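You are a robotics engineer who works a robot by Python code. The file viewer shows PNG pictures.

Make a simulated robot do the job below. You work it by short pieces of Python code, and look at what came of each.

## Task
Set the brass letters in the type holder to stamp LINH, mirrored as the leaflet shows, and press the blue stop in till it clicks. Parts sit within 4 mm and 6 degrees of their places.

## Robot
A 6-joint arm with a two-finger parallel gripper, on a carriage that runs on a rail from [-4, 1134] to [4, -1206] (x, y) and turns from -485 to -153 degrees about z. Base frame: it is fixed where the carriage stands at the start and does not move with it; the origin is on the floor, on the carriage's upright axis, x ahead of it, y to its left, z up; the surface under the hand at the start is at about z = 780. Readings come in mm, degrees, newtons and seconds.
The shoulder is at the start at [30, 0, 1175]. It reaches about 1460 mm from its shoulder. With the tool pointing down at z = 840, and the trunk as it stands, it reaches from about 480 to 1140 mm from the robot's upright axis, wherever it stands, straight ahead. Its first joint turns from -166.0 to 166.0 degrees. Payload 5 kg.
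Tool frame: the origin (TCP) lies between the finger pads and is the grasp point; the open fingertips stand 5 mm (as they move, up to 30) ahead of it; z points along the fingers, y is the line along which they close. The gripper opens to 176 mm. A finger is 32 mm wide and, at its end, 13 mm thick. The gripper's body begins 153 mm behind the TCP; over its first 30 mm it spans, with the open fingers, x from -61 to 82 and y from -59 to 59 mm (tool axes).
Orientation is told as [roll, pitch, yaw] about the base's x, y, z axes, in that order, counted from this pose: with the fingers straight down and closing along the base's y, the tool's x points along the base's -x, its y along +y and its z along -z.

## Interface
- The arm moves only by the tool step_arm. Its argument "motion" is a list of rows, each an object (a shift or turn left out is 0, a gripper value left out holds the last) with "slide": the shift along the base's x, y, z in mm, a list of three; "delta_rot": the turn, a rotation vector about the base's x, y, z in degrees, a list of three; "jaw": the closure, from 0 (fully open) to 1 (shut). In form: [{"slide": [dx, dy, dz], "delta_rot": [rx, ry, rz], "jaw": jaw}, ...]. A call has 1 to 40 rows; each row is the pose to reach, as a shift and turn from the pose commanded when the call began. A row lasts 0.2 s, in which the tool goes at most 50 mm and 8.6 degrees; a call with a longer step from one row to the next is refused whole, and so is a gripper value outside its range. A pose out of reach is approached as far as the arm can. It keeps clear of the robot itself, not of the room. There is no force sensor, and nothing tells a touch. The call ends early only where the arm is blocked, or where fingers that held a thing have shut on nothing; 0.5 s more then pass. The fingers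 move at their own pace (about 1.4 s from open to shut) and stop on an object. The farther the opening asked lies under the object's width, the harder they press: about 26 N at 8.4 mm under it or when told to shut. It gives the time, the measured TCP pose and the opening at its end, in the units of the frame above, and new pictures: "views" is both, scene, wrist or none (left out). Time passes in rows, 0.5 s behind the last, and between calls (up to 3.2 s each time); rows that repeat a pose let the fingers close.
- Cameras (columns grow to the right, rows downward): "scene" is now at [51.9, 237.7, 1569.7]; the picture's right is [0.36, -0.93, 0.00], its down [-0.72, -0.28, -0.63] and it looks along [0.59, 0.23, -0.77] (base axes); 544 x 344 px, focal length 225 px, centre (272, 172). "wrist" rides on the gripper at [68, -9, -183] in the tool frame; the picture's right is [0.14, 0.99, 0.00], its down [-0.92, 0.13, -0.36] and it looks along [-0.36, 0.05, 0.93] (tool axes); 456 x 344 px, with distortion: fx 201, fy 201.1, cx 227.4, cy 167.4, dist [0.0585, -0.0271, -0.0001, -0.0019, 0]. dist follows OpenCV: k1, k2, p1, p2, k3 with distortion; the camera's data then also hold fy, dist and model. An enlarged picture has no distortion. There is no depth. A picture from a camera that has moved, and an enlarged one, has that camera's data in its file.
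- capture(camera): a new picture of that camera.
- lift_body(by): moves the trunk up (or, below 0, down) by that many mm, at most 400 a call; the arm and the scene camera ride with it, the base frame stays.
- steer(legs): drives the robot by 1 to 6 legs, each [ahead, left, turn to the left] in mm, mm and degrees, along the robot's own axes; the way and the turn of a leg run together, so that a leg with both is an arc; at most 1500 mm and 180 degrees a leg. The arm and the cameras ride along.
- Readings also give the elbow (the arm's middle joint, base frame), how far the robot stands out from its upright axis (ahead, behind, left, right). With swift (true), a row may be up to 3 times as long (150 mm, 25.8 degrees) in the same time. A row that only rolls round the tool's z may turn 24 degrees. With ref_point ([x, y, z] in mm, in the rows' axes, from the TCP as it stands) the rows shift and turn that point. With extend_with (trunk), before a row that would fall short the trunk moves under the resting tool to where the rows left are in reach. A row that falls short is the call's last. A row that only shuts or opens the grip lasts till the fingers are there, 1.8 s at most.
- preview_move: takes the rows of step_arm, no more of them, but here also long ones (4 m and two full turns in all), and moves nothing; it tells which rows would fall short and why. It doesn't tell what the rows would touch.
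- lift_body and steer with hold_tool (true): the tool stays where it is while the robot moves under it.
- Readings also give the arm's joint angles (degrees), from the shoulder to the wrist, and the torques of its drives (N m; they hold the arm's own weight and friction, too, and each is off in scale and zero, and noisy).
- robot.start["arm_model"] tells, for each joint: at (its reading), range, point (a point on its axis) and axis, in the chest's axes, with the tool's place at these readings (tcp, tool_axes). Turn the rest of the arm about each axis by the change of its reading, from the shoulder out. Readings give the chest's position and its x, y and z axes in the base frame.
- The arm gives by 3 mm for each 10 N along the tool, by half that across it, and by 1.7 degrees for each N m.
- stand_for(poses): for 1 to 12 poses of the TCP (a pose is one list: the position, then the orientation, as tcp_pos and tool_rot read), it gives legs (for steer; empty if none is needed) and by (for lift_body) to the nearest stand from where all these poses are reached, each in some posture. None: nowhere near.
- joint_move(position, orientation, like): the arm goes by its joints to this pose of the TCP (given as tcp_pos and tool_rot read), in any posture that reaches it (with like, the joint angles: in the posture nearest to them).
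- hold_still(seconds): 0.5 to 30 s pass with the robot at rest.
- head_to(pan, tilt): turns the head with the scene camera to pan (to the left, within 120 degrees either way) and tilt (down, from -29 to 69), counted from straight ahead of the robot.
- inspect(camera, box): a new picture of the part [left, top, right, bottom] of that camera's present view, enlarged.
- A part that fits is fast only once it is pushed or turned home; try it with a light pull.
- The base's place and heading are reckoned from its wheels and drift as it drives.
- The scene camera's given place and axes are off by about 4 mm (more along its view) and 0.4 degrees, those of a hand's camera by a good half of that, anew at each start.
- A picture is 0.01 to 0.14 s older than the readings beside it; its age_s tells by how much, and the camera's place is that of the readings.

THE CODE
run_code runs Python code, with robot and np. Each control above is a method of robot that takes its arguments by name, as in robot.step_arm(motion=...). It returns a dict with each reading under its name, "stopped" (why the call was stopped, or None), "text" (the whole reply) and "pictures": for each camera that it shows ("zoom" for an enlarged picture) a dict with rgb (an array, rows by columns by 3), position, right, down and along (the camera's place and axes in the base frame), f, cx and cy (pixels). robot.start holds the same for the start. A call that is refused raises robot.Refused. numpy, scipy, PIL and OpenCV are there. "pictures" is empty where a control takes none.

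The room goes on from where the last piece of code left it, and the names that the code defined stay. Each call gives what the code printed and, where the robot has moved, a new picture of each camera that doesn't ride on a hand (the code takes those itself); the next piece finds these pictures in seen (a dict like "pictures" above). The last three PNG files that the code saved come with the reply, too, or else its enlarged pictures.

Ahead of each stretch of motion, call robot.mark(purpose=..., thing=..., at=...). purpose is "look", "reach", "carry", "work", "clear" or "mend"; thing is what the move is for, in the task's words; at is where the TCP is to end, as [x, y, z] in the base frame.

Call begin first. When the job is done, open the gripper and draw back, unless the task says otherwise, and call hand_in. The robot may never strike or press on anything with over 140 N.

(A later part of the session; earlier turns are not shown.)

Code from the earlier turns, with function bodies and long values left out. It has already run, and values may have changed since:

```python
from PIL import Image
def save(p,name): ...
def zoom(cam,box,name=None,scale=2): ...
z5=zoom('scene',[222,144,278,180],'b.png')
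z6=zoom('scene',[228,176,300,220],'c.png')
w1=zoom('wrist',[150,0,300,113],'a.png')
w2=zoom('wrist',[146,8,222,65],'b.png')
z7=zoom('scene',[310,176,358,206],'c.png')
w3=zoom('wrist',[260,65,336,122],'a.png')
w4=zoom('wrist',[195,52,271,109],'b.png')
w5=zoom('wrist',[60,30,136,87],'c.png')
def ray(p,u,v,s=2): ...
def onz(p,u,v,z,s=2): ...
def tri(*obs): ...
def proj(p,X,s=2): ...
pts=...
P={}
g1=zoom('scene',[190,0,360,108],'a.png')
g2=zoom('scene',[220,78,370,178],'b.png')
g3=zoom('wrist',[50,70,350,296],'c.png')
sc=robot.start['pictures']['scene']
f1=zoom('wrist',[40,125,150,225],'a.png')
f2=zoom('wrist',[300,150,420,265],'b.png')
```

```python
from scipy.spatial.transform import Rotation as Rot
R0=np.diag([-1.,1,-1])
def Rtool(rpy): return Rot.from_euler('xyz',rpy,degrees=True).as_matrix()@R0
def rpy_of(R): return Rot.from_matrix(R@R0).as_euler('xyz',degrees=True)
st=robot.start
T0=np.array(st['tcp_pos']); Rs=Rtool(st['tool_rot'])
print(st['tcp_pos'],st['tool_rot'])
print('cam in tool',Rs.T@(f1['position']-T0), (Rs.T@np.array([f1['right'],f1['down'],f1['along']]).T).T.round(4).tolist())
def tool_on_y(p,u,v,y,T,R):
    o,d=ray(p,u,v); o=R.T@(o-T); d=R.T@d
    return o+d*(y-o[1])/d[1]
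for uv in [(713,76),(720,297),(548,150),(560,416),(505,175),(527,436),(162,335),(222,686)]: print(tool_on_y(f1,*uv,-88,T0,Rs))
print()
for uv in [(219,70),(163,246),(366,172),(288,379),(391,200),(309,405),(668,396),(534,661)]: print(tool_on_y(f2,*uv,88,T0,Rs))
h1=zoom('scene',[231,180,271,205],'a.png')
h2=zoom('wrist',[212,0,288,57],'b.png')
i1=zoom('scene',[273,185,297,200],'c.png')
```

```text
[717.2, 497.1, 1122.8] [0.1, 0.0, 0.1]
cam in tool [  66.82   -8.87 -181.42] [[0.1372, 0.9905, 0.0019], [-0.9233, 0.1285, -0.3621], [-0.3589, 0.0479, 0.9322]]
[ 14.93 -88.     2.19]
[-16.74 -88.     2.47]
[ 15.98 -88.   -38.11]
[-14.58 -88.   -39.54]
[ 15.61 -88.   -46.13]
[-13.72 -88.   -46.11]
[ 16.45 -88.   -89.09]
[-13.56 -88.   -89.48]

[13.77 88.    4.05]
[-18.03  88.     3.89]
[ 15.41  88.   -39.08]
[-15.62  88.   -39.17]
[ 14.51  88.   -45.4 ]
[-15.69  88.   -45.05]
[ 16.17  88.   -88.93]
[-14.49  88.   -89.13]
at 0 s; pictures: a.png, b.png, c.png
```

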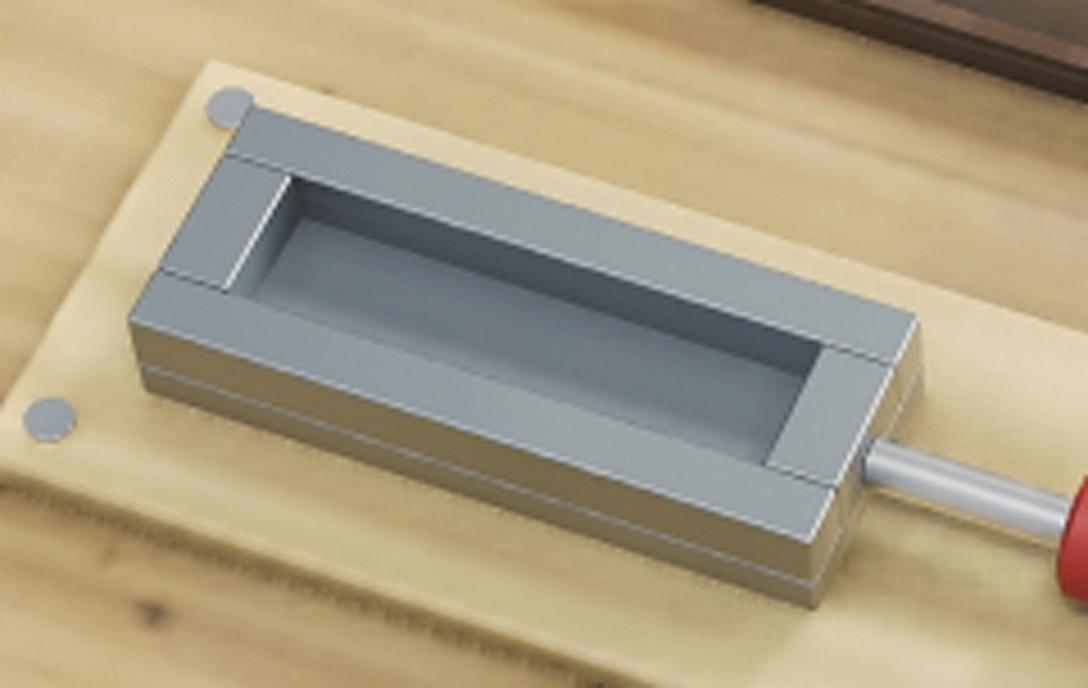

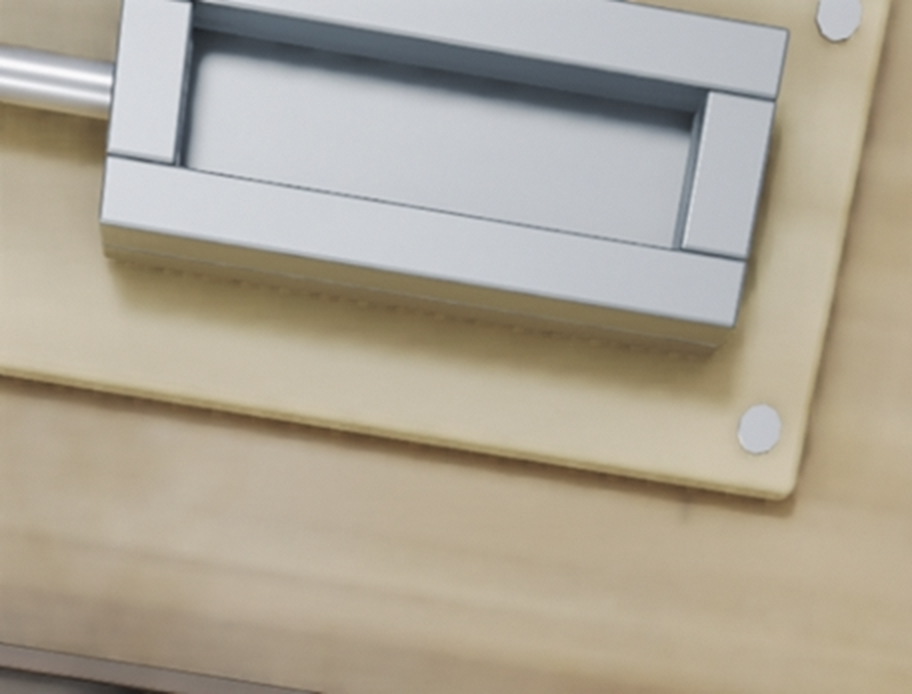

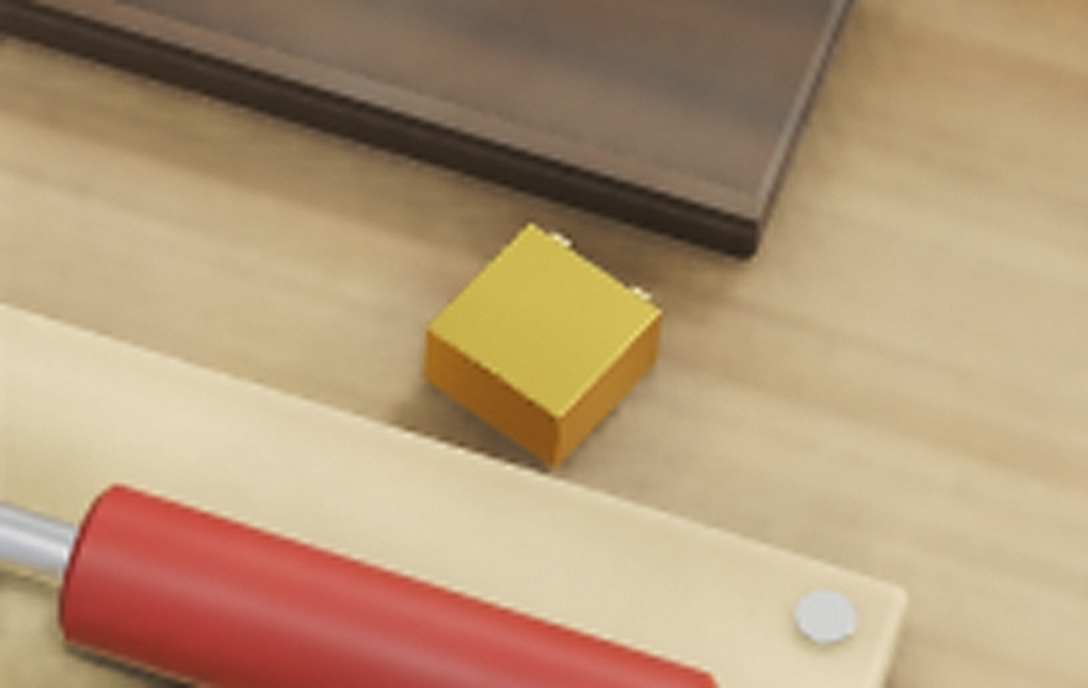

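```python
def drop(p,uv_top,uv_bot,ztop):
    X=onz(p,*uv_top,ztop); hs=np.arange(0,40,.05)
    e=[np.linalg.norm(proj(p,X-[0,0,h])-uv_bot) for h in hs]
    return X,round(hs[np.argmin(e)],2),round(min(e),1)
print('slot',drop(h1,(291,176),(301,217),809))
print('wall',drop(h1,(129,319),(139,363),809),drop(h1,(811,542),(813,587),809),drop(h1,(811,542),(814,608),809))
print('I',drop(i1,(558,418),(553,469),793),drop(i1,(426,329),(426,378),793))
print('tray rim',drop(i1,(757,222),(752,258),793))
print('L',drop(z5,(279,195),(286,256),806),'H',drop(z5,(109,438),(124,496),805),'S',drop(z7,(493,394),(473,453),801))
for uv in [(291,176),(821,346),(766,464),(224,289),(251,102),(918,316),(811,542),(129,319)]: print(onz(h1,*uv,809))
for uv in [(680,249),(175,164),(192,2),(707,92),(734,327),(100,221),(788,29)]: print(onz(h2,*uv,809))
import inspect as _i
print([m for m in dir(robot) if not m.startswith('_')])
def Rpose(yaw,tilt=0):
    # tilt>0: the hand's back leans toward tool +x (camera side)
    Rz=Rot.from_euler('z',yaw,degrees=True).as_matrix()
    return Rz@Rot.from_euler('y',-tilt,degrees=True).as_matrix()@R0
for yaw,t,pos in [(-90,0,[503,480,840]),(-90,70,[503,510,835]),(-90,50,[503,510,835]),(90,-78,[503,510,835]),(-19,-20,[570,378,820]),(161,12,[570,378,820]),(-136,0,[623,492,835])]:
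    R=Rpose(yaw,t)
    r=robot.preview_move(motion=[dict(slide=list(np.array(pos)-T0),delta_rot=list(Rot.from_matrix(R@Rs.T).as_rotvec(degrees=True)))])
    print(yaw,t,R[:,2],r['text'])
```

```text
slot (array([514.43, 551.03, 809.  ]), np.float64(11.0), np.float64(3.0))
wall (array([481.96, 562.13, 809.  ]), np.float64(11.85), np.float64(0.7)) (array([482.63, 451.5 , 809.  ]), np.float64(12.35), np.float64(0.9)) (array([482.63, 451.5 , 809.  ]), np.float64(18.2), np.float64(1.4))
I (array([550.29, 370.75, 793.  ]), np.float64(12.0), np.float64(0.4)) (array([557.16, 391.22, 793.  ]), np.float64(11.4), np.float64(3.1))
tray rim (array([588.76, 356.33, 793.  ]), np.float64(8.35), np.float64(0.5))
L (array([673.57, 657.78, 806.  ]), np.float64(21.7), np.float64(3.6)) H (array([589.69, 659.81, 805.  ]), np.float64(21.35), np.float64(1.5)) S (array([620.91, 194.88, 801.  ]), np.float64(19.25), np.float64(1.7))
[514.43 551.03 809.  ]
[514.81 463.47 809.  ]
[492.66 462.92 809.  ]
[491.98 551.27 809.  ]
[524.83 562.93 809.  ]
[525.03 452.   809.  ]
[482.63 451.5  809.  ]
[481.96 562.13 809.  ]
[513.52 553.6  809.  ]
[513.55 467.19 809.  ]
[491.23 466.91 809.  ]
[491.42 553.41 809.  ]
[523.22 565.12 809.  ]
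[523.23 455.75 809.  ]
[481.18 564.79 809.  ]
['Refused', 'start']
-90 0 [ 0.  0. -1.] every row is in reach
-90 70 [ 0.   -0.94 -0.34] every row is in reach
-90 50 [ 0.   -0.77 -0.64] every row is in reach
90 -78 [-0.   -0.98 -0.21] every row is in reach
-19 -20 [-0.32  0.11 -0.94] every row is in reach
161 12 [-0.2   0.07 -0.98] every row is in reach
-136 0 [ 0.  0. -1.] every row is in reach
at 0 s; pictures: scene
```

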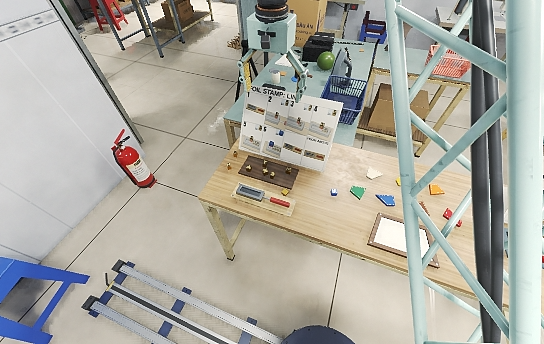

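```python
from scipy.interpolate import PchipInterpolator
from scipy.spatial.transform import Slerp
class S_: pass
C=S_(); C.p=np.array([717.6,497.5,1123.0]); C.R=Rtool([0,0,0]); C.jaw=0.; C.last=st; LOG=[]
def jaw_of(w): return float(np.clip(1-w/176.,0,1))
def send(poses,views=None,quiet=False,**kw):
    rows=[]
    for p,R,j in poses:
        d=dict(slide=[float(x) for x in p-C.p],delta_rot=[float(x) for x in Rot.from_matrix(R@C.R.T).as_rotvec(degrees=True)])
        if j is not None: d['jaw']=float(j)
        rows.append(d)
    if views: kw['views']=views
    r=robot.step_arm(motion=rows,**kw)
    C.p=np.array(poses[-1][0],float); C.R=poses[-1][1].copy(); C.last=r
    LOG.append((C.p.copy(),C.R.copy(),r))
    if not quiet: report(r)
    return r
def report(r):
    dR=Rot.from_matrix(Rtool(r['tool_rot'])@C.R.T).as_rotvec(degrees=True)
    print('t',r['t'],'stopped',r['stopped'],'cmd',C.p,'meas-cmd',np.array(r['tcp_pos'])-C.p,'dR',dR,'w',r['gripper_width'],'\n  tq',r['joint torques'],'q',r['joint angles'],'chest',r['chest position'])
def plan(wps,v=40,w=7.0,blend=25,nmin=2,jaw=None,jaw_at=0.):
    # wps: list of (pos,R); rounded corners, smooth start and end
    ps=[C.p]+[np.array(a,float) for a,_ in wps]; Rr=Rot.from_matrix(np.array([C.R]+[b for _,b in wps]))
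    T=[0]
    for i in range(len(ps)-1):
        T.append(T[-1]+max(np.linalg.norm(ps[i+1]-ps[i])/v,np.degrees((Rr[i+1]*Rr[i].inv()).magnitude())/w,1e-3))
    T=np.array(T); sl=Slerp(T,Rr); ps=np.array(ps)
    def raw(t): return np.stack([np.interp(t,T,ps[:,k]) for k in range(3)],-1)
    ramp=2.0
    n=max(nmin,int(np.ceil(T[-1]+ramp)) if T[-1]>ramp else int(np.ceil(2*np.sqrt(ramp*T[-1]))))
    tt=np.linspace(0,n,401); rr=min(ramp,n/2); vel=np.minimum(1,np.minimum(tt,n-tt)/rr); s=np.concatenate([[0],np.cumsum((vel[1:]+vel[:-1])/2)]); s=s/s[-1]*T[-1]
    out=[]
    for k in range(1,n+1):
        t=min(float(np.interp(k,tt,s)),T[-1]); h=min(blend/v,t,T[-1]-t)
        ts=np.clip(t+np.linspace(-h,h,11),0,T[-1])
        out.append((raw(ts).mean(0),sl(ts).mean().as_matrix(),jaw if (jaw is not None and k/n>=jaw_at) else None))
    return out
def go(wps,**kw): return send(plan(wps,**kw))
def mark(purpose,thing,at): robot.mark(purpose=purpose,thing=thing,at=[float(x) for x in at])
def stamp(p): p['cp']=C.p.copy(); p['cR']=C.R.copy(); p['mp']=np.array(C.last['tcp_pos']); p['mR']=Rtool(C.last['tool_rot']); return p
for p in (w1,w2,w3,w4,w5,g3,f1,f2,h2): stamp(p)
import cv2
def look(cam,X,name=None,wpx=None,scale=2):
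    full=robot.capture(camera=cam)['pictures'][cam]; H,W=full['rgb'].shape[:2]
    d=np.array(X,float)-full['position']; q=np.array([d@full['right'],d@full['down'],d@full['along']])
    K=np.array([[full['f'],0,full['cx']],[0,full.get('fy',full['f']),full['cy']],[0,0,1]])
    uv=cv2.projectPoints(q[None],np.zeros(3),np.zeros(3),K,np.array(full.get('dist',np.zeros(5)),float))[0].ravel()
    w=wpx or int(np.ceil(W/6)); h=int(round(w*H/W))
    l=int(np.clip(round(uv[0]-w/2),0,W-w)); t=int(np.clip(round(uv[1]-h/2),0,H-h))
    p=zoom(cam,[l,t,l+w,t+h],name,scale); p['cam']=cam
    return stamp(p)
def full(cam,name):
    p=robot.capture(camera=cam)['pictures'][cam]; im=Image.fromarray(p['rgb']); im.resize((im.width*2,im.height*2),Image.LANCZOS).save(name); return stamp(p)
RL=Rpose(-77.3); pre=np.array([678.2,676.8,880])
pl=plan([(pre,RL)],jaw=jaw_of(40)); print(len(pl))
mark('reach','brass letter L',[678.2,676.8,827])
r=send(pl)
a0=full('wrist','a.png')
a1=look('wrist',[680,667,825],'b.png',wpx=110)
a2=look('scene',[680,670,840],'c.png',wpx=60)
```

```text
14
t 3.2 stopped None cmd [678.2 676.8 880. ] meas-cmd [ 0.2 -0.   0.6] dR [-0.1  -0.02  0.1 ] w 40.0 
  tq [-1.97, -82.36, 2.29, -17.83, 0.12, -0.29, -0.78] q [-46.3, 55.9, 0.0, 77.2, -0.1, 46.9, 123.5] chest [0.7, 0.5, 1175.0]
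at 3 s; pictures: scene, a.png, b.png, c.png
```

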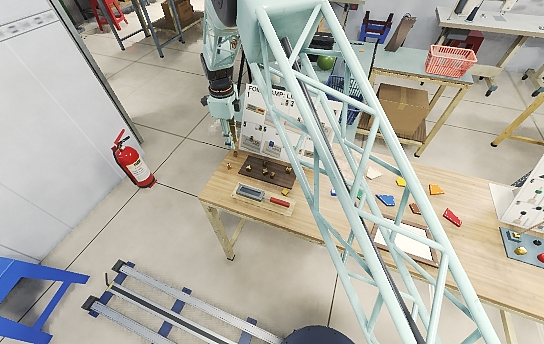

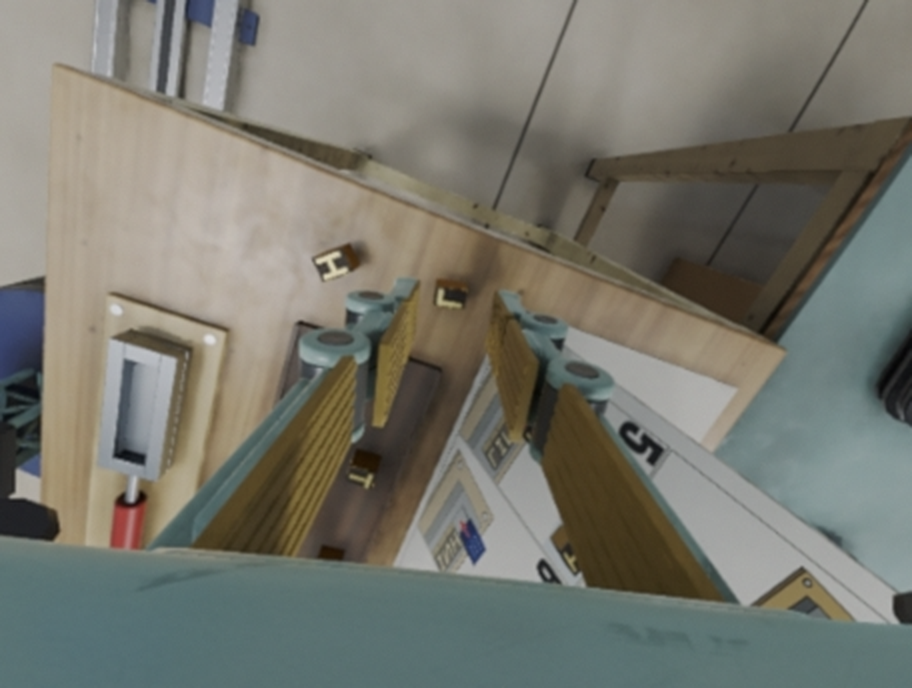

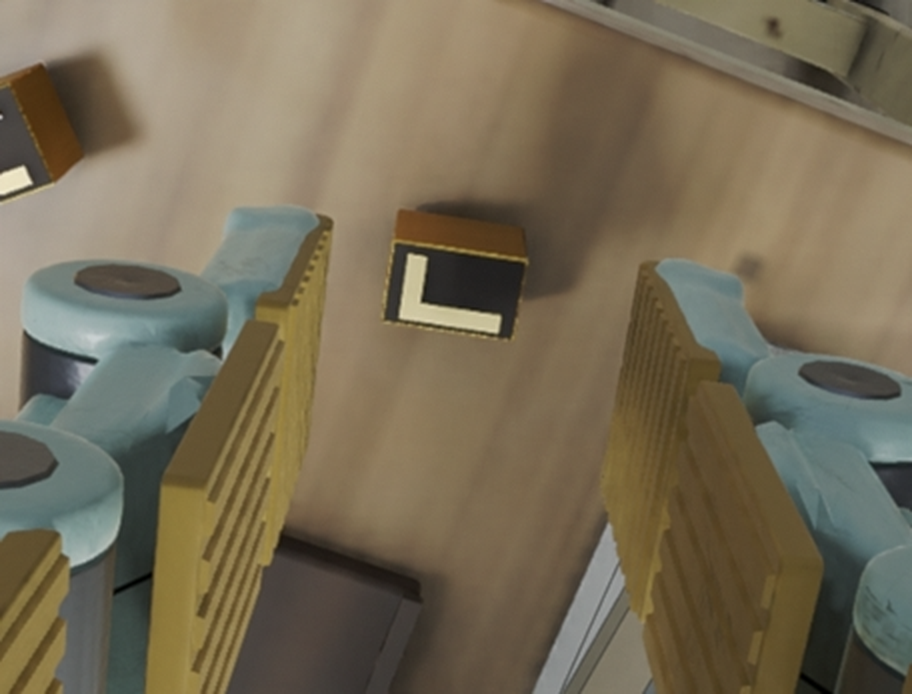

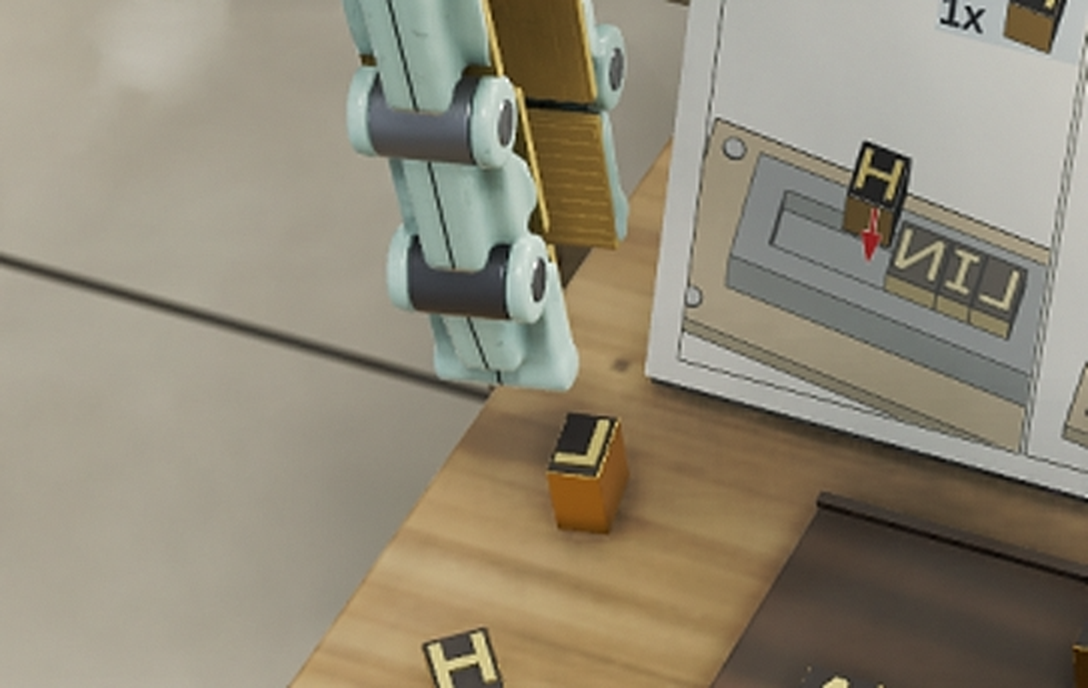

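```python
a3=look('wrist',[680,667,800],'a.png')
a4=look('wrist',[603,661,800],'b.png')
a5=look('wrist',[503,520,805],'c.png',wpx=132)
for p in (w1,a1,a3,a4): print(p['cR'].T@(p['position']-p['cp']), p['mR'].T@(p['position']-p['mp']),(p['mR'].T@np.array([p['right'],p['down'],p['along']]).T).T.round(4).tolist())
print(a2['position'],a2['right'].tolist(),a2['along'].tolist())
```

```text
[  67.2   -9.7 -181.2] [  66.82   -8.87 -181.42] [[0.1372, 0.9905, 0.0019], [-0.9233, 0.1285, -0.3621], [-0.3589, 0.0479, 0.9322]]
[  66.59   -7.55 -183.  ] [  66.33   -7.62 -182.52] [[0.136, 0.9906, -0.0005], [-0.9241, 0.1266, -0.3604], [-0.357, 0.0496, 0.9327]]
[  66.59   -7.55 -183.  ] [  66.33   -7.62 -182.52] [[0.136, 0.9906, -0.0005], [-0.9241, 0.1266, -0.3604], [-0.357, 0.0496, 0.9327]]
[  66.59   -7.55 -183.  ] [  66.33   -7.62 -182.52] [[0.136, 0.9906, -0.0005], [-0.9241, 0.1266, -0.3604], [-0.357, 0.0496, 0.9327]]
[  52.1  237.7 1569.8] [0.3599, -0.933, 0.0] [0.59, 0.2276, -0.7747]
at 3 s; pictures: a.png, b.png, c.png
```

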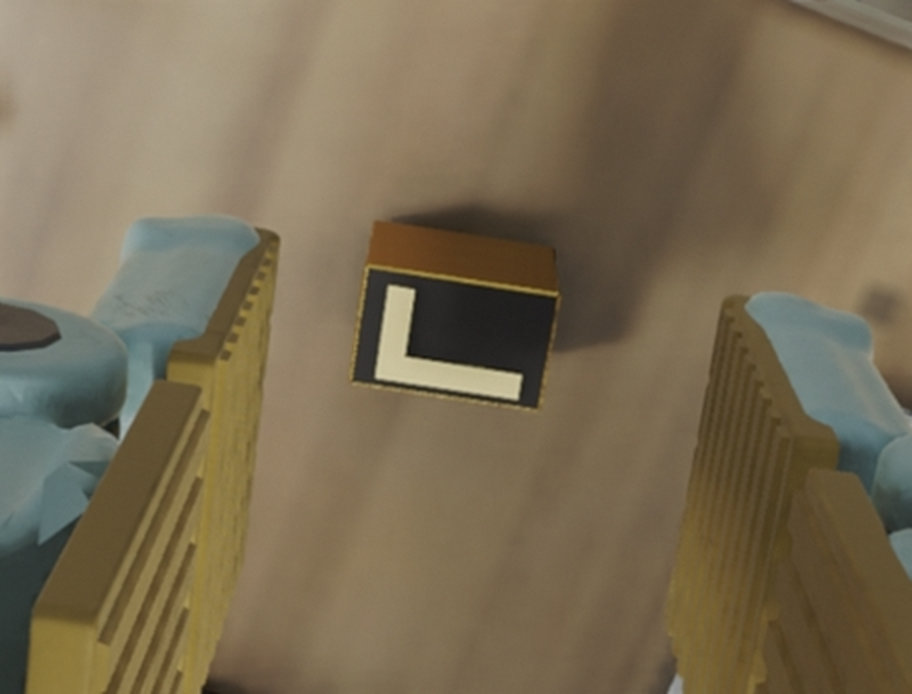

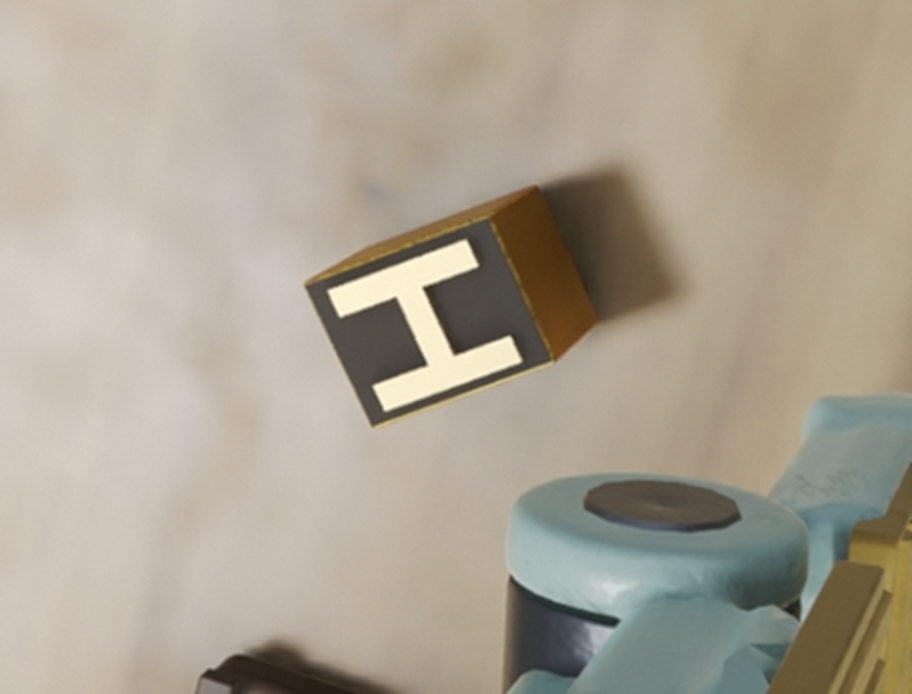

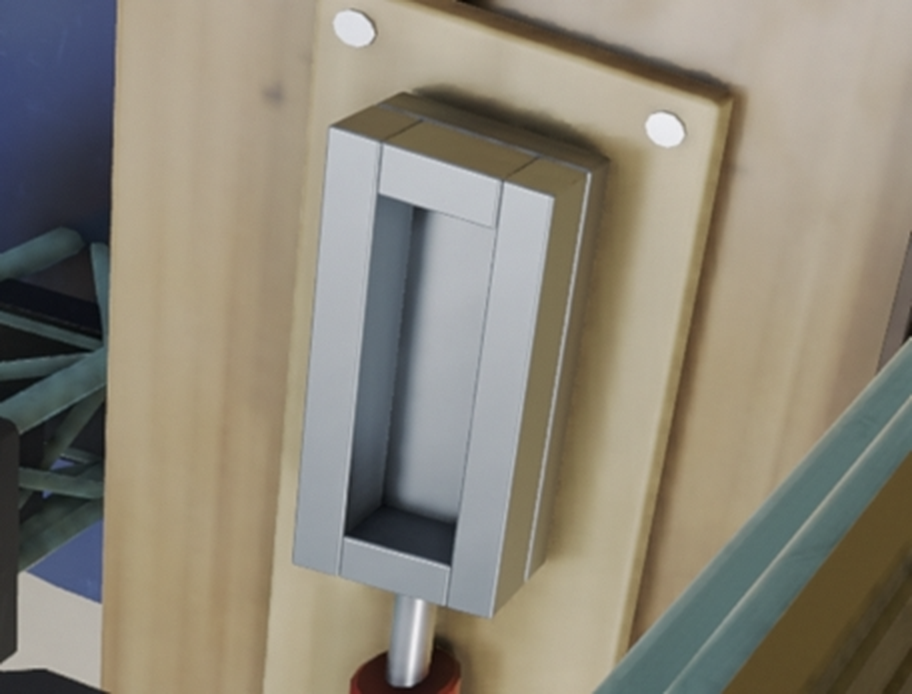

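```python
from scipy.optimize import least_squares
def rv(d): return Rot.from_rotvec(np.radians(d)).as_matrix()
def Rz(a): a=np.radians(a); c,s=np.cos(a),np.sin(a); return np.array([[c,-s,0],[s,c,0],[0,0,1]])
def camR(p): return np.array([p['right'],p['down'],p['along']]).T
Rm0=Rot.from_matrix(np.array([p['cR'].T@camR(p) for p in (w1,a1)])).mean().as_matrix(); pm0=np.array([67.,-8.5,-182.3])
SP=np.array([52.,237.7,1569.7]); SR=Rot.from_matrix(camR(z5)).as_matrix()
Q={}; PRI={}
def par(k,v,s): v=np.atleast_1d(np.array(v,float)); Q[k]=v.copy(); PRI[k]=(v.copy(),np.broadcast_to(np.array(s,float),v.shape).copy())
par('zt',783,10); par('mount',np.zeros(6),[2.5,2.5,3,.25,.25,.25]); par('nom',np.zeros(6),[2,2,2,.2,.2,.2]); par('scene',np.zeros(6),[6,6,6,.4,.4,.4])
par('hold',[503,509,0,809],[10,10,3,10]); par('hdim',[22.2,87,42,109.5,12,18],[1,2,2,2,1,1]); par('b',21.6,.5); par('h',21.6,.5); par('tray',6,4)
par('L',[680,667,12.7,14.4],[9,9,9,1]); par('H',[603,661,40,16.2],[9,9,9,1]); par('N',[623,492,-46,17.5],[9,9,9,1]); par('S',[632,190,17.6,23.4,19.2,21.6],[9,9,9,1,1,1]); par('I',[562.5,380,71,12],[9,9,9,1])
par('bias',np.zeros(6),[.6,.6,.6,.1,.1,.1])
STOPS={}
def stop_of(p):
    if 'cp' not in p or np.linalg.norm(p['position']-SP)<20: return None
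    key='st'+str(tuple(np.round(p['cp'],2)))+str(tuple(p['mp']))
    if key not in STOPS: STOPS[key]=p; par(key,np.zeros(6),[.4,.4,.4,.08,.08,.08])
    return key
def toolpose(q,key):
    p=STOPS[key]; d=q[key]+q['bias']; return p['cp']+d[:3], rv(d[3:])@p['cR']
def campose(q,key):
    if key is None: return SP+q['scene'][:3], rv(q['scene'][3:])@SR
    t,R=toolpose(q,key); return t+R@(pm0+q['mount'][:3]), R@rv(q['mount'][3:])@Rm0
def fix(p):
    o,R=campose(Q,stop_of(p)); d=dict(p); d.update(position=o,right=R[:,0],down=R[:,1],along=R[:,2]); return d
def intool(p):
    R=rv(Q['mount'][3:])@Rm0; d=dict(p); d.update(position=pm0+Q['mount'][:3],right=R[:,0],down=R[:,1],along=R[:,2]); return d
SG={1:(1,1),2:(1,-1),3:(-1,-1),4:(-1,1)}
def LP(n,i,top=1):
    sx,sy=SG[i]
    def f(q):
        v=q[n]; b,w,h=q['b'][0],v[3],q['h'][0]; z=q['zt'][0]+(q['tray'][0] if n=='N' else 0)
        if n=='S': h=v[4]; b=v[5]
        if n=='I': w,h=h,w
        return np.array([v[0],v[1],z])+Rz(v[2])@np.array([sx*b/2,sy*w/2,h*top])
    return f
def HP(kind,i,lev=0):
    sx,sy=SG[i]
    def f(q):
        v=q['hold']; d=q['hdim']; w=d[0] if kind in('in','seam') else d[2]; l=d[1] if kind=='in' else d[3]
        return np.array([v[0],v[1],v[3]])+Rz(v[2])@np.array([sx*w/2,sy*l/2,-[0,d[4],d[5]][lev]])
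    return f
def FP(name,init=None):
    if name not in Q: par(name,init,20)
    return lambda q:q[name]
OBS=[]
def ob(p,f,u,v,s=1.2,tag=''): OBS.append((p,stop_of(p),f,np.array([u,v],float),s,tag))
def solve(show=True,thr=3):
    ks=list(Q); ix=np.cumsum([0]+[len(Q[k]) for k in ks])
    def un(x): return {k:x[ix[i]:ix[i+1]] for i,k in enumerate(ks)}
    def res(x,det=False):
        q=un(x); cams={k:campose(q,k) for k in [None]+list(STOPS)}; o=[]
        for p,k,f,uv,s,tag in OBS:
            t,R=cams[k]; d=R.T@(f(q)-t); o.append((2*(d[:2]/d[2]*p['f']+[p['cx'],p['cy']])-uv)/(1 if det else s))
        if det: return np.array(o)
        for k in ks: o.append((q[k]-PRI[k][0])/PRI[k][1])
        for k,p in STOPS.items():
            t,R=toolpose(q,k); o+= [(t-p['mp'])/.4, Rot.from_matrix(R@p['mR'].T).as_rotvec(degrees=True)/.08, (t+R@(pm0+q['nom'][:3])-p['position'])/.6, Rot.from_matrix(R@rv(q['nom'][3:])@Rm0@camR(p).T).as_rotvec(degrees=True)/.08]
        return np.concatenate(o)
    s=least_squares(res,np.concatenate([Q[k] for k in ks]),loss='soft_l1',f_scale=2,x_scale='jac',max_nfev=25)
    Q.update({k:v.copy() for k,v in un(s.x).items()}); global SD
    SD=un(np.sqrt(np.diag(np.linalg.inv(s.jac.T@s.jac)))); e=res(s.x,True)
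    print('rms px',np.sqrt((e**2).mean()).round(2),[(i,OBS[i][5],e[i].round(1).tolist()) for i in range(len(e)) if np.linalg.norm(e[i])>thr])
    if show:
        for k in ks:
            if show is True or k in show: print(k[:6],Q[k],'+-',SD[k])
for n in 'LHNS':
    for i in (1,2,3,4):
        j=i
        if n=='N': j={1:4,2:1,3:2,4:3}[i]
        for p,u,v in pts[n+str(i)]: ob(p,LP(n,j),u,v,1.5,n+str(j))
for i,j in {1:2,2:3,3:4,4:1}.items():
    for p,u,v in pts['I'+str(i)]: ob(p,LP('I',j),u,v,1.2,'I'+str(j))
for j,t,uv in [(2,1,(532,222)),(3,1,(662,311)),(4,1,(558,418)),(1,1,(426,329)),(4,0,(553,469)),(1,0,(426,379))]: ob(i1,LP('I',j,t),*uv,3,'Ii')
for p,u,v in pts['Hb']: ob(p,LP('H',3,0),u,v,1.5,'Hb')
for p,u,v in pts['Sb']: ob(p,LP('S',4,0),u,v,1.5,'Sb')
ob(z7,LP('S',3,0),604,460,2); ob(w5,LP('S',1,0),545,388,1.5); ob(z5,LP('L',3,0),288,256,2); ob(z5,LP('H',4,0),124,496,1.5)
for k,(kind,i) in dict(in_far_left=('in',1),in_far_right=('in',2),in_near_right=('in',3),in_near_left=('in',4),out_far_left=('out',1),out_far_right=('out',2),out_near_left=('out',4)).items():
    for p,u,v in pts[k]: ob(p,HP(kind,i),u,v,1.5,k)
for (kind,i),uv in zip([('in',1),('in',2),('in',3),('in',4),('out',1),('out',2),('out',3),('out',4)],[(291,176),(821,346),(766,464),(224,289),(251,102),(918,316),(811,542),(129,319)]): ob(h1,HP(kind,i),*uv,2,'h1')
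ob(h1,HP('out',4,1),139,363,2); ob(h1,HP('out',3,1),813,587,2); ob(h1,HP('out',3,2),814,608,2)
for (kind,i),uv in zip([('in',1),('in',2),('in',3),('in',4),('out',1),('out',2),('out',4)],[(680,249),(175,164),(192,2),(707,92),(734,327),(100,221),(788,29)]): ob(h2,HP(kind,i),*uv,1.2,'h2')
for k in ('screwFL','screwFR','screwNL'):
    for p,u,v in pts[k]: ob(p,FP(k,P[k]),u,v,1,k)
for i,t,uv in [(1,1,(560,293)),(2,1,(541,410)),(3,1,(351,384)),(4,1,(367,265)),(4,0,(374,221)),(1,0,(555,247))]: ob(a3,LP('L',i,t),*uv,1.2,'a3')
for i,t,uv in [(1,1,(492,216)),(2,1,(555,361)),(3,1,(373,428)),(4,1,(304,284)),(1,0,(536,185)),(2,0,(597,321))]: ob(a4,LP('H',i,t),*uv,1.2,'a4')
for (kind,i,l),uv in [(('in',1,0),(495,228)),(('in',2,0),(450,567)),(('in',3,0),(344,537)),(('in',4,0),(378,193)),(('out',1,0),(554,197)),(('out',2,0),(492,617)),(('out',3,0),(293,563)),(('out',4,0),(329,126)),(('in',3,1),(384,505)),(('out',1,1),(590,172)),(('seam',4,0),(382,142)),(('seam',1,0),(502,180))]: ob(a5,HP(kind,i,l),*uv,1.2,'a5')
ob(a5,FP('screwNL'),354.5,28,1); ob(a5,FP('screwFL'),665,129,1)
solve()
t3=intool(a3)
def on_y(p,u,v,y): o,d=ray(p,u,v); return o+d*(y-o[1])/d[1]
for uv,y in [((280,236),-20),((246,570),-20),((216,366),-20),((722,300),20),((667,610),20),((792,436),20)]: print(on_y(t3,*uv,y))
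```

```text
rms px 0.99 [(40, 'Ii', [-2.8, 1.5]), (44, 'Ii', [1.3, -2.8]), (45, 'Ii', [-2.8, -2.6]), (72, 'h1', [2.0, 2.8]), (98, 'a4', [-3.0, -0.6])]
zt [782.77] +- [2.78]
mount [-0.44 -0.07 -1.38  0.05  0.28 -0.11] +- [0.93 0.91 2.61 0.09 0.1  0.18]
nom [-0.16  0.15  0.33  0.02  0.02  0.07] +- [0.5  0.58 0.55 0.07 0.07 0.08]
scene [ 2.25  2.73 -6.74  0.26  0.14  0.01] +- [2.77 2.72 3.03 0.07 0.14 0.18]
hold [499.54 510.54   0.23 809.78] +- [1.06 1.12 0.19 2.74]
hdim [ 22.31  87.07  42.21 109.64  11.71  17.94] +- [0.13 0.24 0.17 0.28 0.22 0.51]
b [21.54] +- [0.09]
h [21.61] +- [0.14]
tray [7.32] +- [0.36]
L [678.32 670.32  12.55  13.71] +- [0.64 0.68 0.3  0.12]
H [600.   663.56  40.42  16.36] +- [0.82 0.85 0.29 0.11]
N [620.46 494.14 -46.08  17.5 ] +- [0.87 0.84 0.5  0.23]
S [628.32 193.51  17.5   23.34  19.56  21.43] +- [1.57 1.28 0.36 0.19 0.28 0.17]
I [559.1  382.22  71.03  10.8 ] +- [1.17 1.1  0.36 0.27]
bias [ 0.02 -0.25  0.14 -0.   -0.01  0.06] +- [0.34 0.33 0.35 0.06 0.06 0.06]
st(np. [-0.25 -0.23 -0.25  0.03  0.01 -0.  ] +- [0.34 0.34 0.33 0.06 0.06 0.06]
screwF [530.15 576.49 791.13] +- [0.97 1.03 2.76]
screwF [530.81 335.19 791.48] +- [1.33 1.24 2.8 ]
screwN [468.32 576.2  791.03] +- [1.1  1.2  2.76]
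st(np. [ 0.26  0.12  0.32 -0.03 -0.02  0.04] +- [0.34 0.33 0.34 0.06 0.06 0.06]
[ 12.65 -20.    35.66]
[-23.68 -20.    43.05]
[ 18.67 -20.   -27.28]
[15.13 20.   24.53]
[-14.44  20.    23.63]
[ 17.98  20.   -23.16]
at 3 s; pictures: none, as the robot has not moved
```

```python
from PIL import ImageDraw
def crop(p,box,name,k=4,pts=None,lines=None,grid=20):
    # box in 2x coordinates
    l,t,r,b=box; im=Image.fromarray(p['rgb']).resize((int((r-l)*k),int((b-t)*k)),Image.BICUBIC,box=(l/2,t/2,r/2,b/2)); d=ImageDraw.Draw(im)
    if grid:
        for x in range(-(-l//grid)*grid,r,grid): d.line([((x-l)*k,0),((x-l)*k,8)],fill=(255,0,0)); d.text(((x-l)*k+2,8),str(x),fill=(255,0,0))
        for y in range(-(-t//grid)*grid,b,grid): d.line([(0,(y-t)*k),(8,(y-t)*k)],fill=(255,0,0)); d.text((10,(y-t)*k-4),str(y),fill=(255,0,0))
    for u,v in (pts if pts is not None else []): x,y=(u-l)*k,(v-t)*k; d.ellipse([x-2,y-2,x+2,y+2],outline=(255,0,0))
    for a,b_ in (lines or []): d.line([((a[0]-l)*k,(a[1]-t)*k),((b_[0]-l)*k,(b_[1]-t)*k)],fill=(255,0,0))
    if name: im.save(name)
    return im
crop(a3,(100,190,400,620),'a.png',k=2.5); crop(a3,(620,260,900,690),'b.png',k=2.5); crop(a2,(400,60,700,420),'c.png',k=3)
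```

```text
at 3 s; pictures: a.png, b.png, c.png
```

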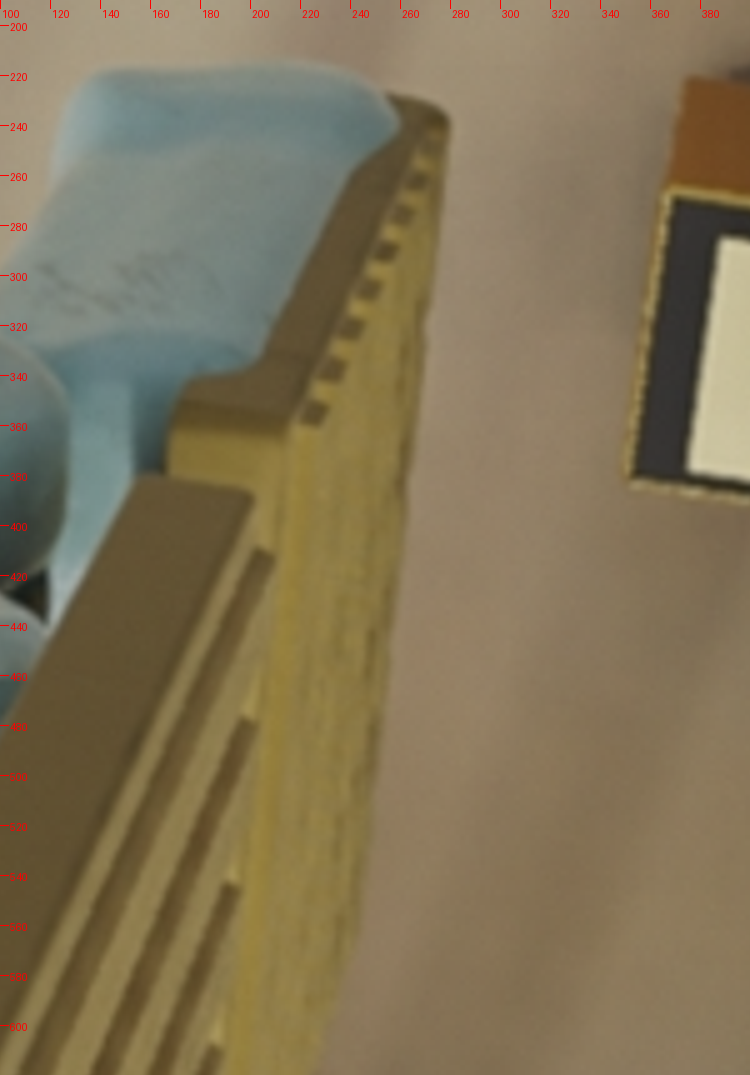

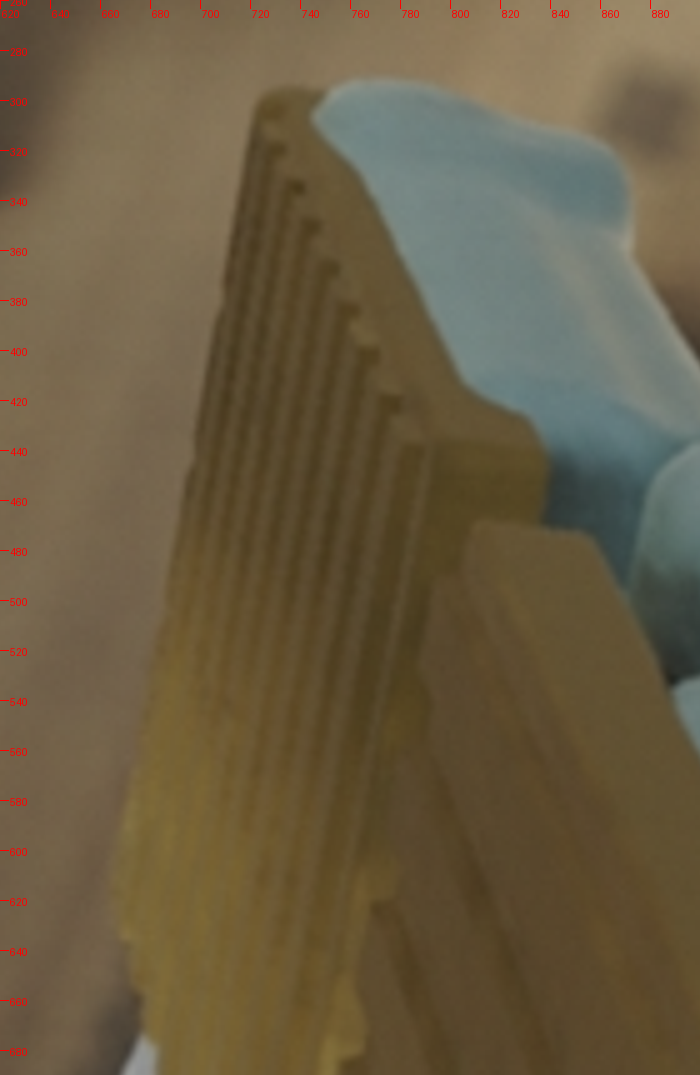

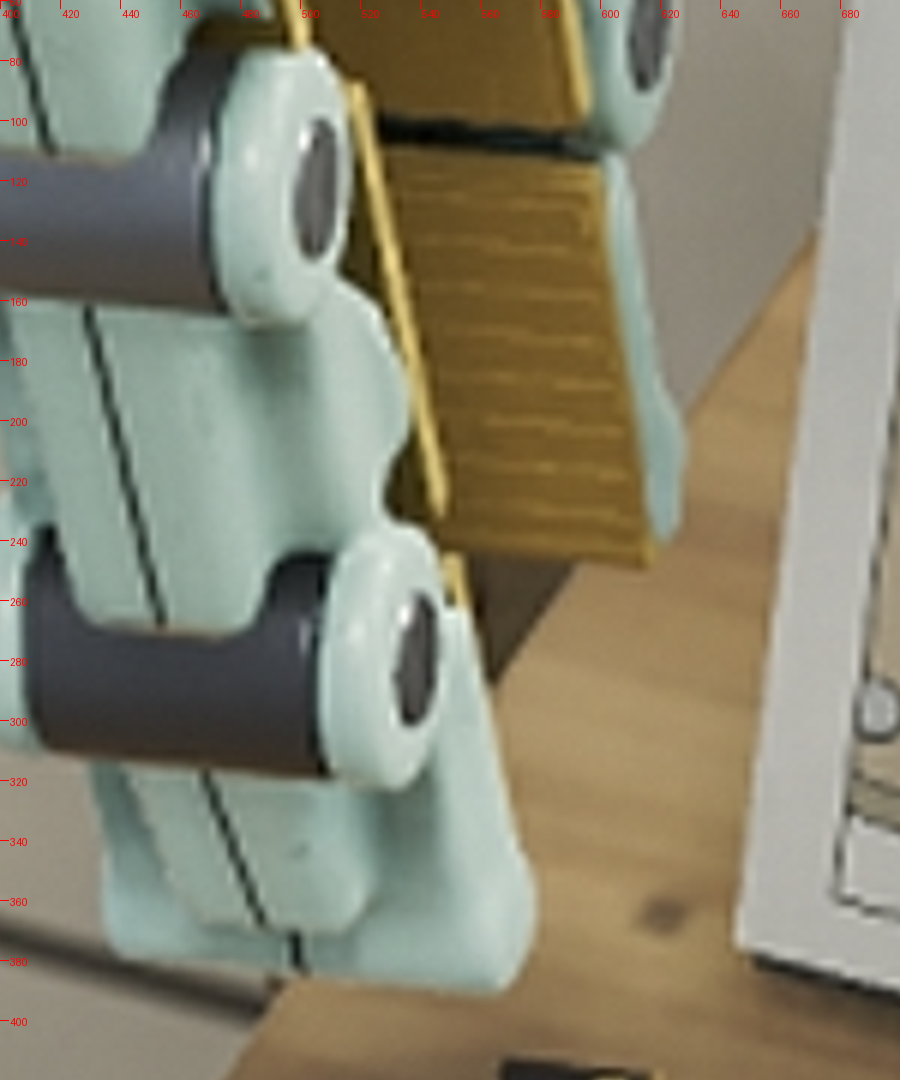

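```python
par('pad',[15.8,43,0.3,0.],[.5,2,.6,.25])  # half width, length, extra half-gap, y offset
par('tip176',5,.7); par('tip40',29.5,1.5)
def PAD(p_stop,sx,sy,top,w,tipkey):
    key=stop_of(p_stop)
    def f(q):
        t,R=toolpose(q,key); d=q['pad']
        return t+R@np.array([sx*d[0],sy*(w/2+d[2])+d[3],q[tipkey][0]-top*d[1]])
    return f
for p,sx,sy,top,uv in [(f1,1,-1,0,(713,74)),(f1,-1,-1,0,(720,297)),(f1,1,-1,1,(546,148)),(f1,-1,-1,1,(559,418)),(f2,1,1,0,(220,68)),(f2,-1,1,0,(163,246)),(f2,1,1,1,(367,171)),(f2,-1,1,1,(288,381))]:
    ob(p,PAD(f1,sx,sy,top,176.1,'tip176'),*uv,3,'padopen')
for sx,sy,top,uv in [(1,-1,0,(280,232)),(1,-1,1,(215,358)),(1,1,0,(723,294)),(1,1,1,(793,434)),(-1,1,0,(664,615))]:
    ob(a3,PAD(a3,sx,sy,top,40,'tip40'),*uv,2.5 if sx>0 else 8,'pad40')
ob(a2,PAD(a3,-1,1,0,40,'tip40'),616,249,1.5,'padsc'); ob(a2,PAD(a3,-1,1,1,40,'tip40'),599,116,1.5,'padsc')
solve()
```

```text
rms px 1.84 [(40, 'Ii', [-2.7, 1.4]), (44, 'Ii', [1.4, -2.7]), (45, 'Ii', [-2.8, -2.5]), (72, 'h1', [2.0, 2.8]), (98, 'a4', [-3.0, -0.7]), (118, 'padopen', [0.8, -3.8]), (119, 'padopen', [-1.6, -6.2]), (120, 'padopen', [-3.7, 5.5]), (121, 'padopen', [1.0, 4.7]), (122, 'padopen', [2.2, -3.1]), (123, 'padopen', [2.8, -5.4]), (124, 'padopen', [-4.3, 1.1]), (125, 'padopen', [-4.2, 0.7]), (126, 'pad40', [-5.6, -4.4]), (127, 'pad40', [12.2, 2.0]), (128, 'pad40', [9.9, -2.7]), (129, 'pad40', [-4.4, 2.4]), (130, 'pad40', [9.4, 1.2]), (131, 'padsc', [2.6, -3.3]), (132, 'padsc', [-2.1, 2.7])]
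zt [779.53] +- [0.96]
mount [-0.47 -0.61  0.92  0.05  0.39 -0.13] +- [0.32 0.42 0.85 0.07 0.08 0.09]
nom [-0.15  0.15  0.31  0.03  0.04  0.06] +- [0.49 0.59 0.56 0.07 0.07 0.07]
scene [-0.02  1.92 -8.91  0.25  0.1   0.02] +- [2.17 1.71 1.94 0.07 0.13 0.11]
hold [498.56 510.2    0.26 806.6 ] +- [0.63 0.52 0.11 0.95]
hdim [ 22.36  87.23  42.31 109.83  11.74  17.97] +- [0.12 0.2  0.15 0.22 0.22 0.51]
b [21.59] +- [0.08]
h [21.66] +- [0.14]
tray [7.32] +- [0.35]
L [677.72 670.34  12.56  13.75] +- [0.38 0.34 0.26 0.12]
H [599.19 663.54  40.46  16.4 ] +- [0.46 0.39 0.25 0.1 ]
N [619.76 493.8  -46.06  17.54] +- [0.51 0.44 0.48 0.23]
S [627.7  192.63  17.54  23.38  19.59  21.47] +- [0.9  0.85 0.32 0.18 0.28 0.17]
I [558.28 381.66  71.05  10.84] +- [0.7  0.58 0.32 0.27]
bias [ 0.03 -0.25  0.15 -0.   -0.02  0.05] +- [0.33 0.33 0.34 0.06 0.06 0.06]
st(np. [-0.16 -0.15 -0.22  0.05 -0.01 -0.  ] +- [0.32 0.32 0.33 0.06 0.06 0.05]
screwF [529.2  576.28 787.93] +- [0.58 0.49 0.98]
screwF [529.94 334.53 788.28] +- [0.82 0.7  1.06]
screwN [467.22 575.97 787.85] +- [0.67 0.56 0.99]
st(np. [ 0.18  0.04  0.3  -0.05 -0.01  0.04] +- [0.32 0.31 0.33 0.06 0.06 0.06]
pad [15.85 42.22  0.63  0.  ] +- [0.14 0.46 0.21 0.23]
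tip176 [4.87] +- [0.63]
tip40 [29.26] +- [0.79]
at 3 s; pictures: none, as the robot has not moved
```

```python
par('toe',1.3,1); par('taper',0,1)
def PAD(p_stop,sx,sy,top,w,tipkey):
    key=stop_of(p_stop)
    def f(q):
        t,R=toolpose(q,key); d=q['pad']
        return t+R@np.array([sx*(d[0]+top*q['taper'][0]),sy*(w/2+d[2]+top*q['toe'][0])+d[3],q[tipkey][0]-top*d[1]])
    return f
OBS[:]=[o for o in OBS if not o[5].startswith('pad')]
for p,sx,sy,top,uv in [(f1,1,-1,0,(713,74)),(f1,-1,-1,0,(720,297)),(f1,1,-1,1,(546,148)),(f1,-1,-1,1,(559,418)),(f2,1,1,0,(220,68)),(f2,-1,1,0,(163,246)),(f2,1,1,1,(367,171)),(f2,-1,1,1,(288,381))]:
    ob(p,PAD(f1,sx,sy,top,176.1,'tip176'),*uv,3,'padopen')
for sx,sy,top,uv in [(1,-1,0,(280,232)),(1,-1,1,(215,358)),(1,1,0,(723,294)),(1,1,1,(793,434)),(-1,1,0,(664,615))]:
    ob(a3,PAD(a3,sx,sy,top,40,'tip40'),*uv,2.5 if sx>0 else 8,'pad40')
ob(a2,PAD(a3,-1,1,0,40,'tip40'),616,249,1.5,'padsc'); ob(a2,PAD(a3,-1,1,1,40,'tip40'),599,116,1.5,'padsc')
solve()
```

```text
rms px 1.28 [(40, 'Ii', [-2.8, 1.4]), (44, 'Ii', [1.4, -2.7]), (45, 'Ii', [-2.8, -2.5]), (72, 'h1', [2.0, 2.8]), (98, 'a4', [-3.0, -0.6]), (119, 'padopen', [0.4, -3.5]), (120, 'padopen', [-8.1, 3.5]), (121, 'padopen', [-2.8, 3.0]), (123, 'padopen', [-0.4, -4.0]), (125, 'padopen', [-3.1, -0.5]), (130, 'pad40', [1.0, 3.3]), (131, 'padsc', [1.2, -3.2]), (132, 'padsc', [-0.9, 3.5])]
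zt [778.93] +- [0.95]
mount [-0.16 -0.47  1.78  0.04  0.31 -0.11] +- [0.31 0.4  0.82 0.07 0.08 0.08]
nom [-0.13  0.16  0.33  0.03  0.02  0.07] +- [0.49 0.59 0.56 0.07 0.07 0.08]
scene [ 0.89  2.16 -9.73  0.26  0.13  0.01] +- [2.15 1.64 1.89 0.07 0.13 0.1 ]
hold [498.84 510.4    0.24 806.02] +- [0.62 0.49 0.1  0.94]
hdim [ 22.34  87.19  42.28 109.78  11.73  17.96] +- [0.12 0.2  0.15 0.22 0.22 0.51]
b [21.58] +- [0.08]
h [21.64] +- [0.14]
tray [7.35] +- [0.35]
L [677.91 670.44  12.55  13.74] +- [0.38 0.33 0.26 0.12]
H [599.43 663.66  40.44  16.39] +- [0.46 0.36 0.24 0.1 ]
N [619.94 493.99 -46.08  17.53] +- [0.5  0.42 0.48 0.23]
S [627.81 193.    17.51  23.36  19.59  21.46] +- [0.83 0.85 0.32 0.18 0.28 0.17]
I [558.49 381.93  71.03  10.84] +- [0.66 0.57 0.32 0.27]
bias [ 0.03 -0.25  0.15  0.   -0.02  0.06] +- [0.33 0.33 0.34 0.06 0.06 0.06]
st(np. [-0.21 -0.17 -0.21  0.04  0.01 -0.01] +- [0.32 0.32 0.33 0.06 0.06 0.06]
screwF [529.48 576.45 787.34] +- [0.58 0.46 0.97]
screwF [530.16 334.84 787.68] +- [0.78 0.69 1.05]
screwN [467.56 576.16 787.26] +- [0.66 0.52 0.98]
st(np. [ 0.23  0.06  0.29 -0.04 -0.02  0.05] +- [0.32 0.31 0.33 0.06 0.06 0.06]
pad [15.79 40.75 -0.11  0.02] +- [0.16 0.54 0.17 0.23]
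tip176 [4.84] +- [0.63]
tip40 [29.14] +- [0.79]
toe [1.41] +- [0.21]
taper [0.14] +- [0.19]
at 3 s; pictures: none, as the robot has not moved
```

```python
RL=Rpose(Q['L'][2]-90); gL=np.array([677.9,670.6,820.5])
mark('reach','brass letter L',gL)
pl=plan([(gL+[0,0,22],RL),(gL,RL)],v=20,blend=10)
pl+= [(gL,RL,jaw_of(13.5))]
r=send(pl)
b1=look('wrist',[678,670,795],'a.png')
b2=look('scene',[678,670,800],'b.png',wpx=40)
```

```text
t 5.9 stopped None cmd [677.9 670.6 820.5] meas-cmd [-0.7  0.7 -1.2] dR [ 0.    0.   -0.15] w 22.0 
  tq [-1.3, -83.4, 1.0, -17.46, 0.23, -0.16, -0.55] q [-46.0, 59.2, 0.0, 78.3, 0.0, 42.6, 123.6] chest [0.6, 0.5, 1175.0]
at 6 s; pictures: scene, a.png, b.png
```

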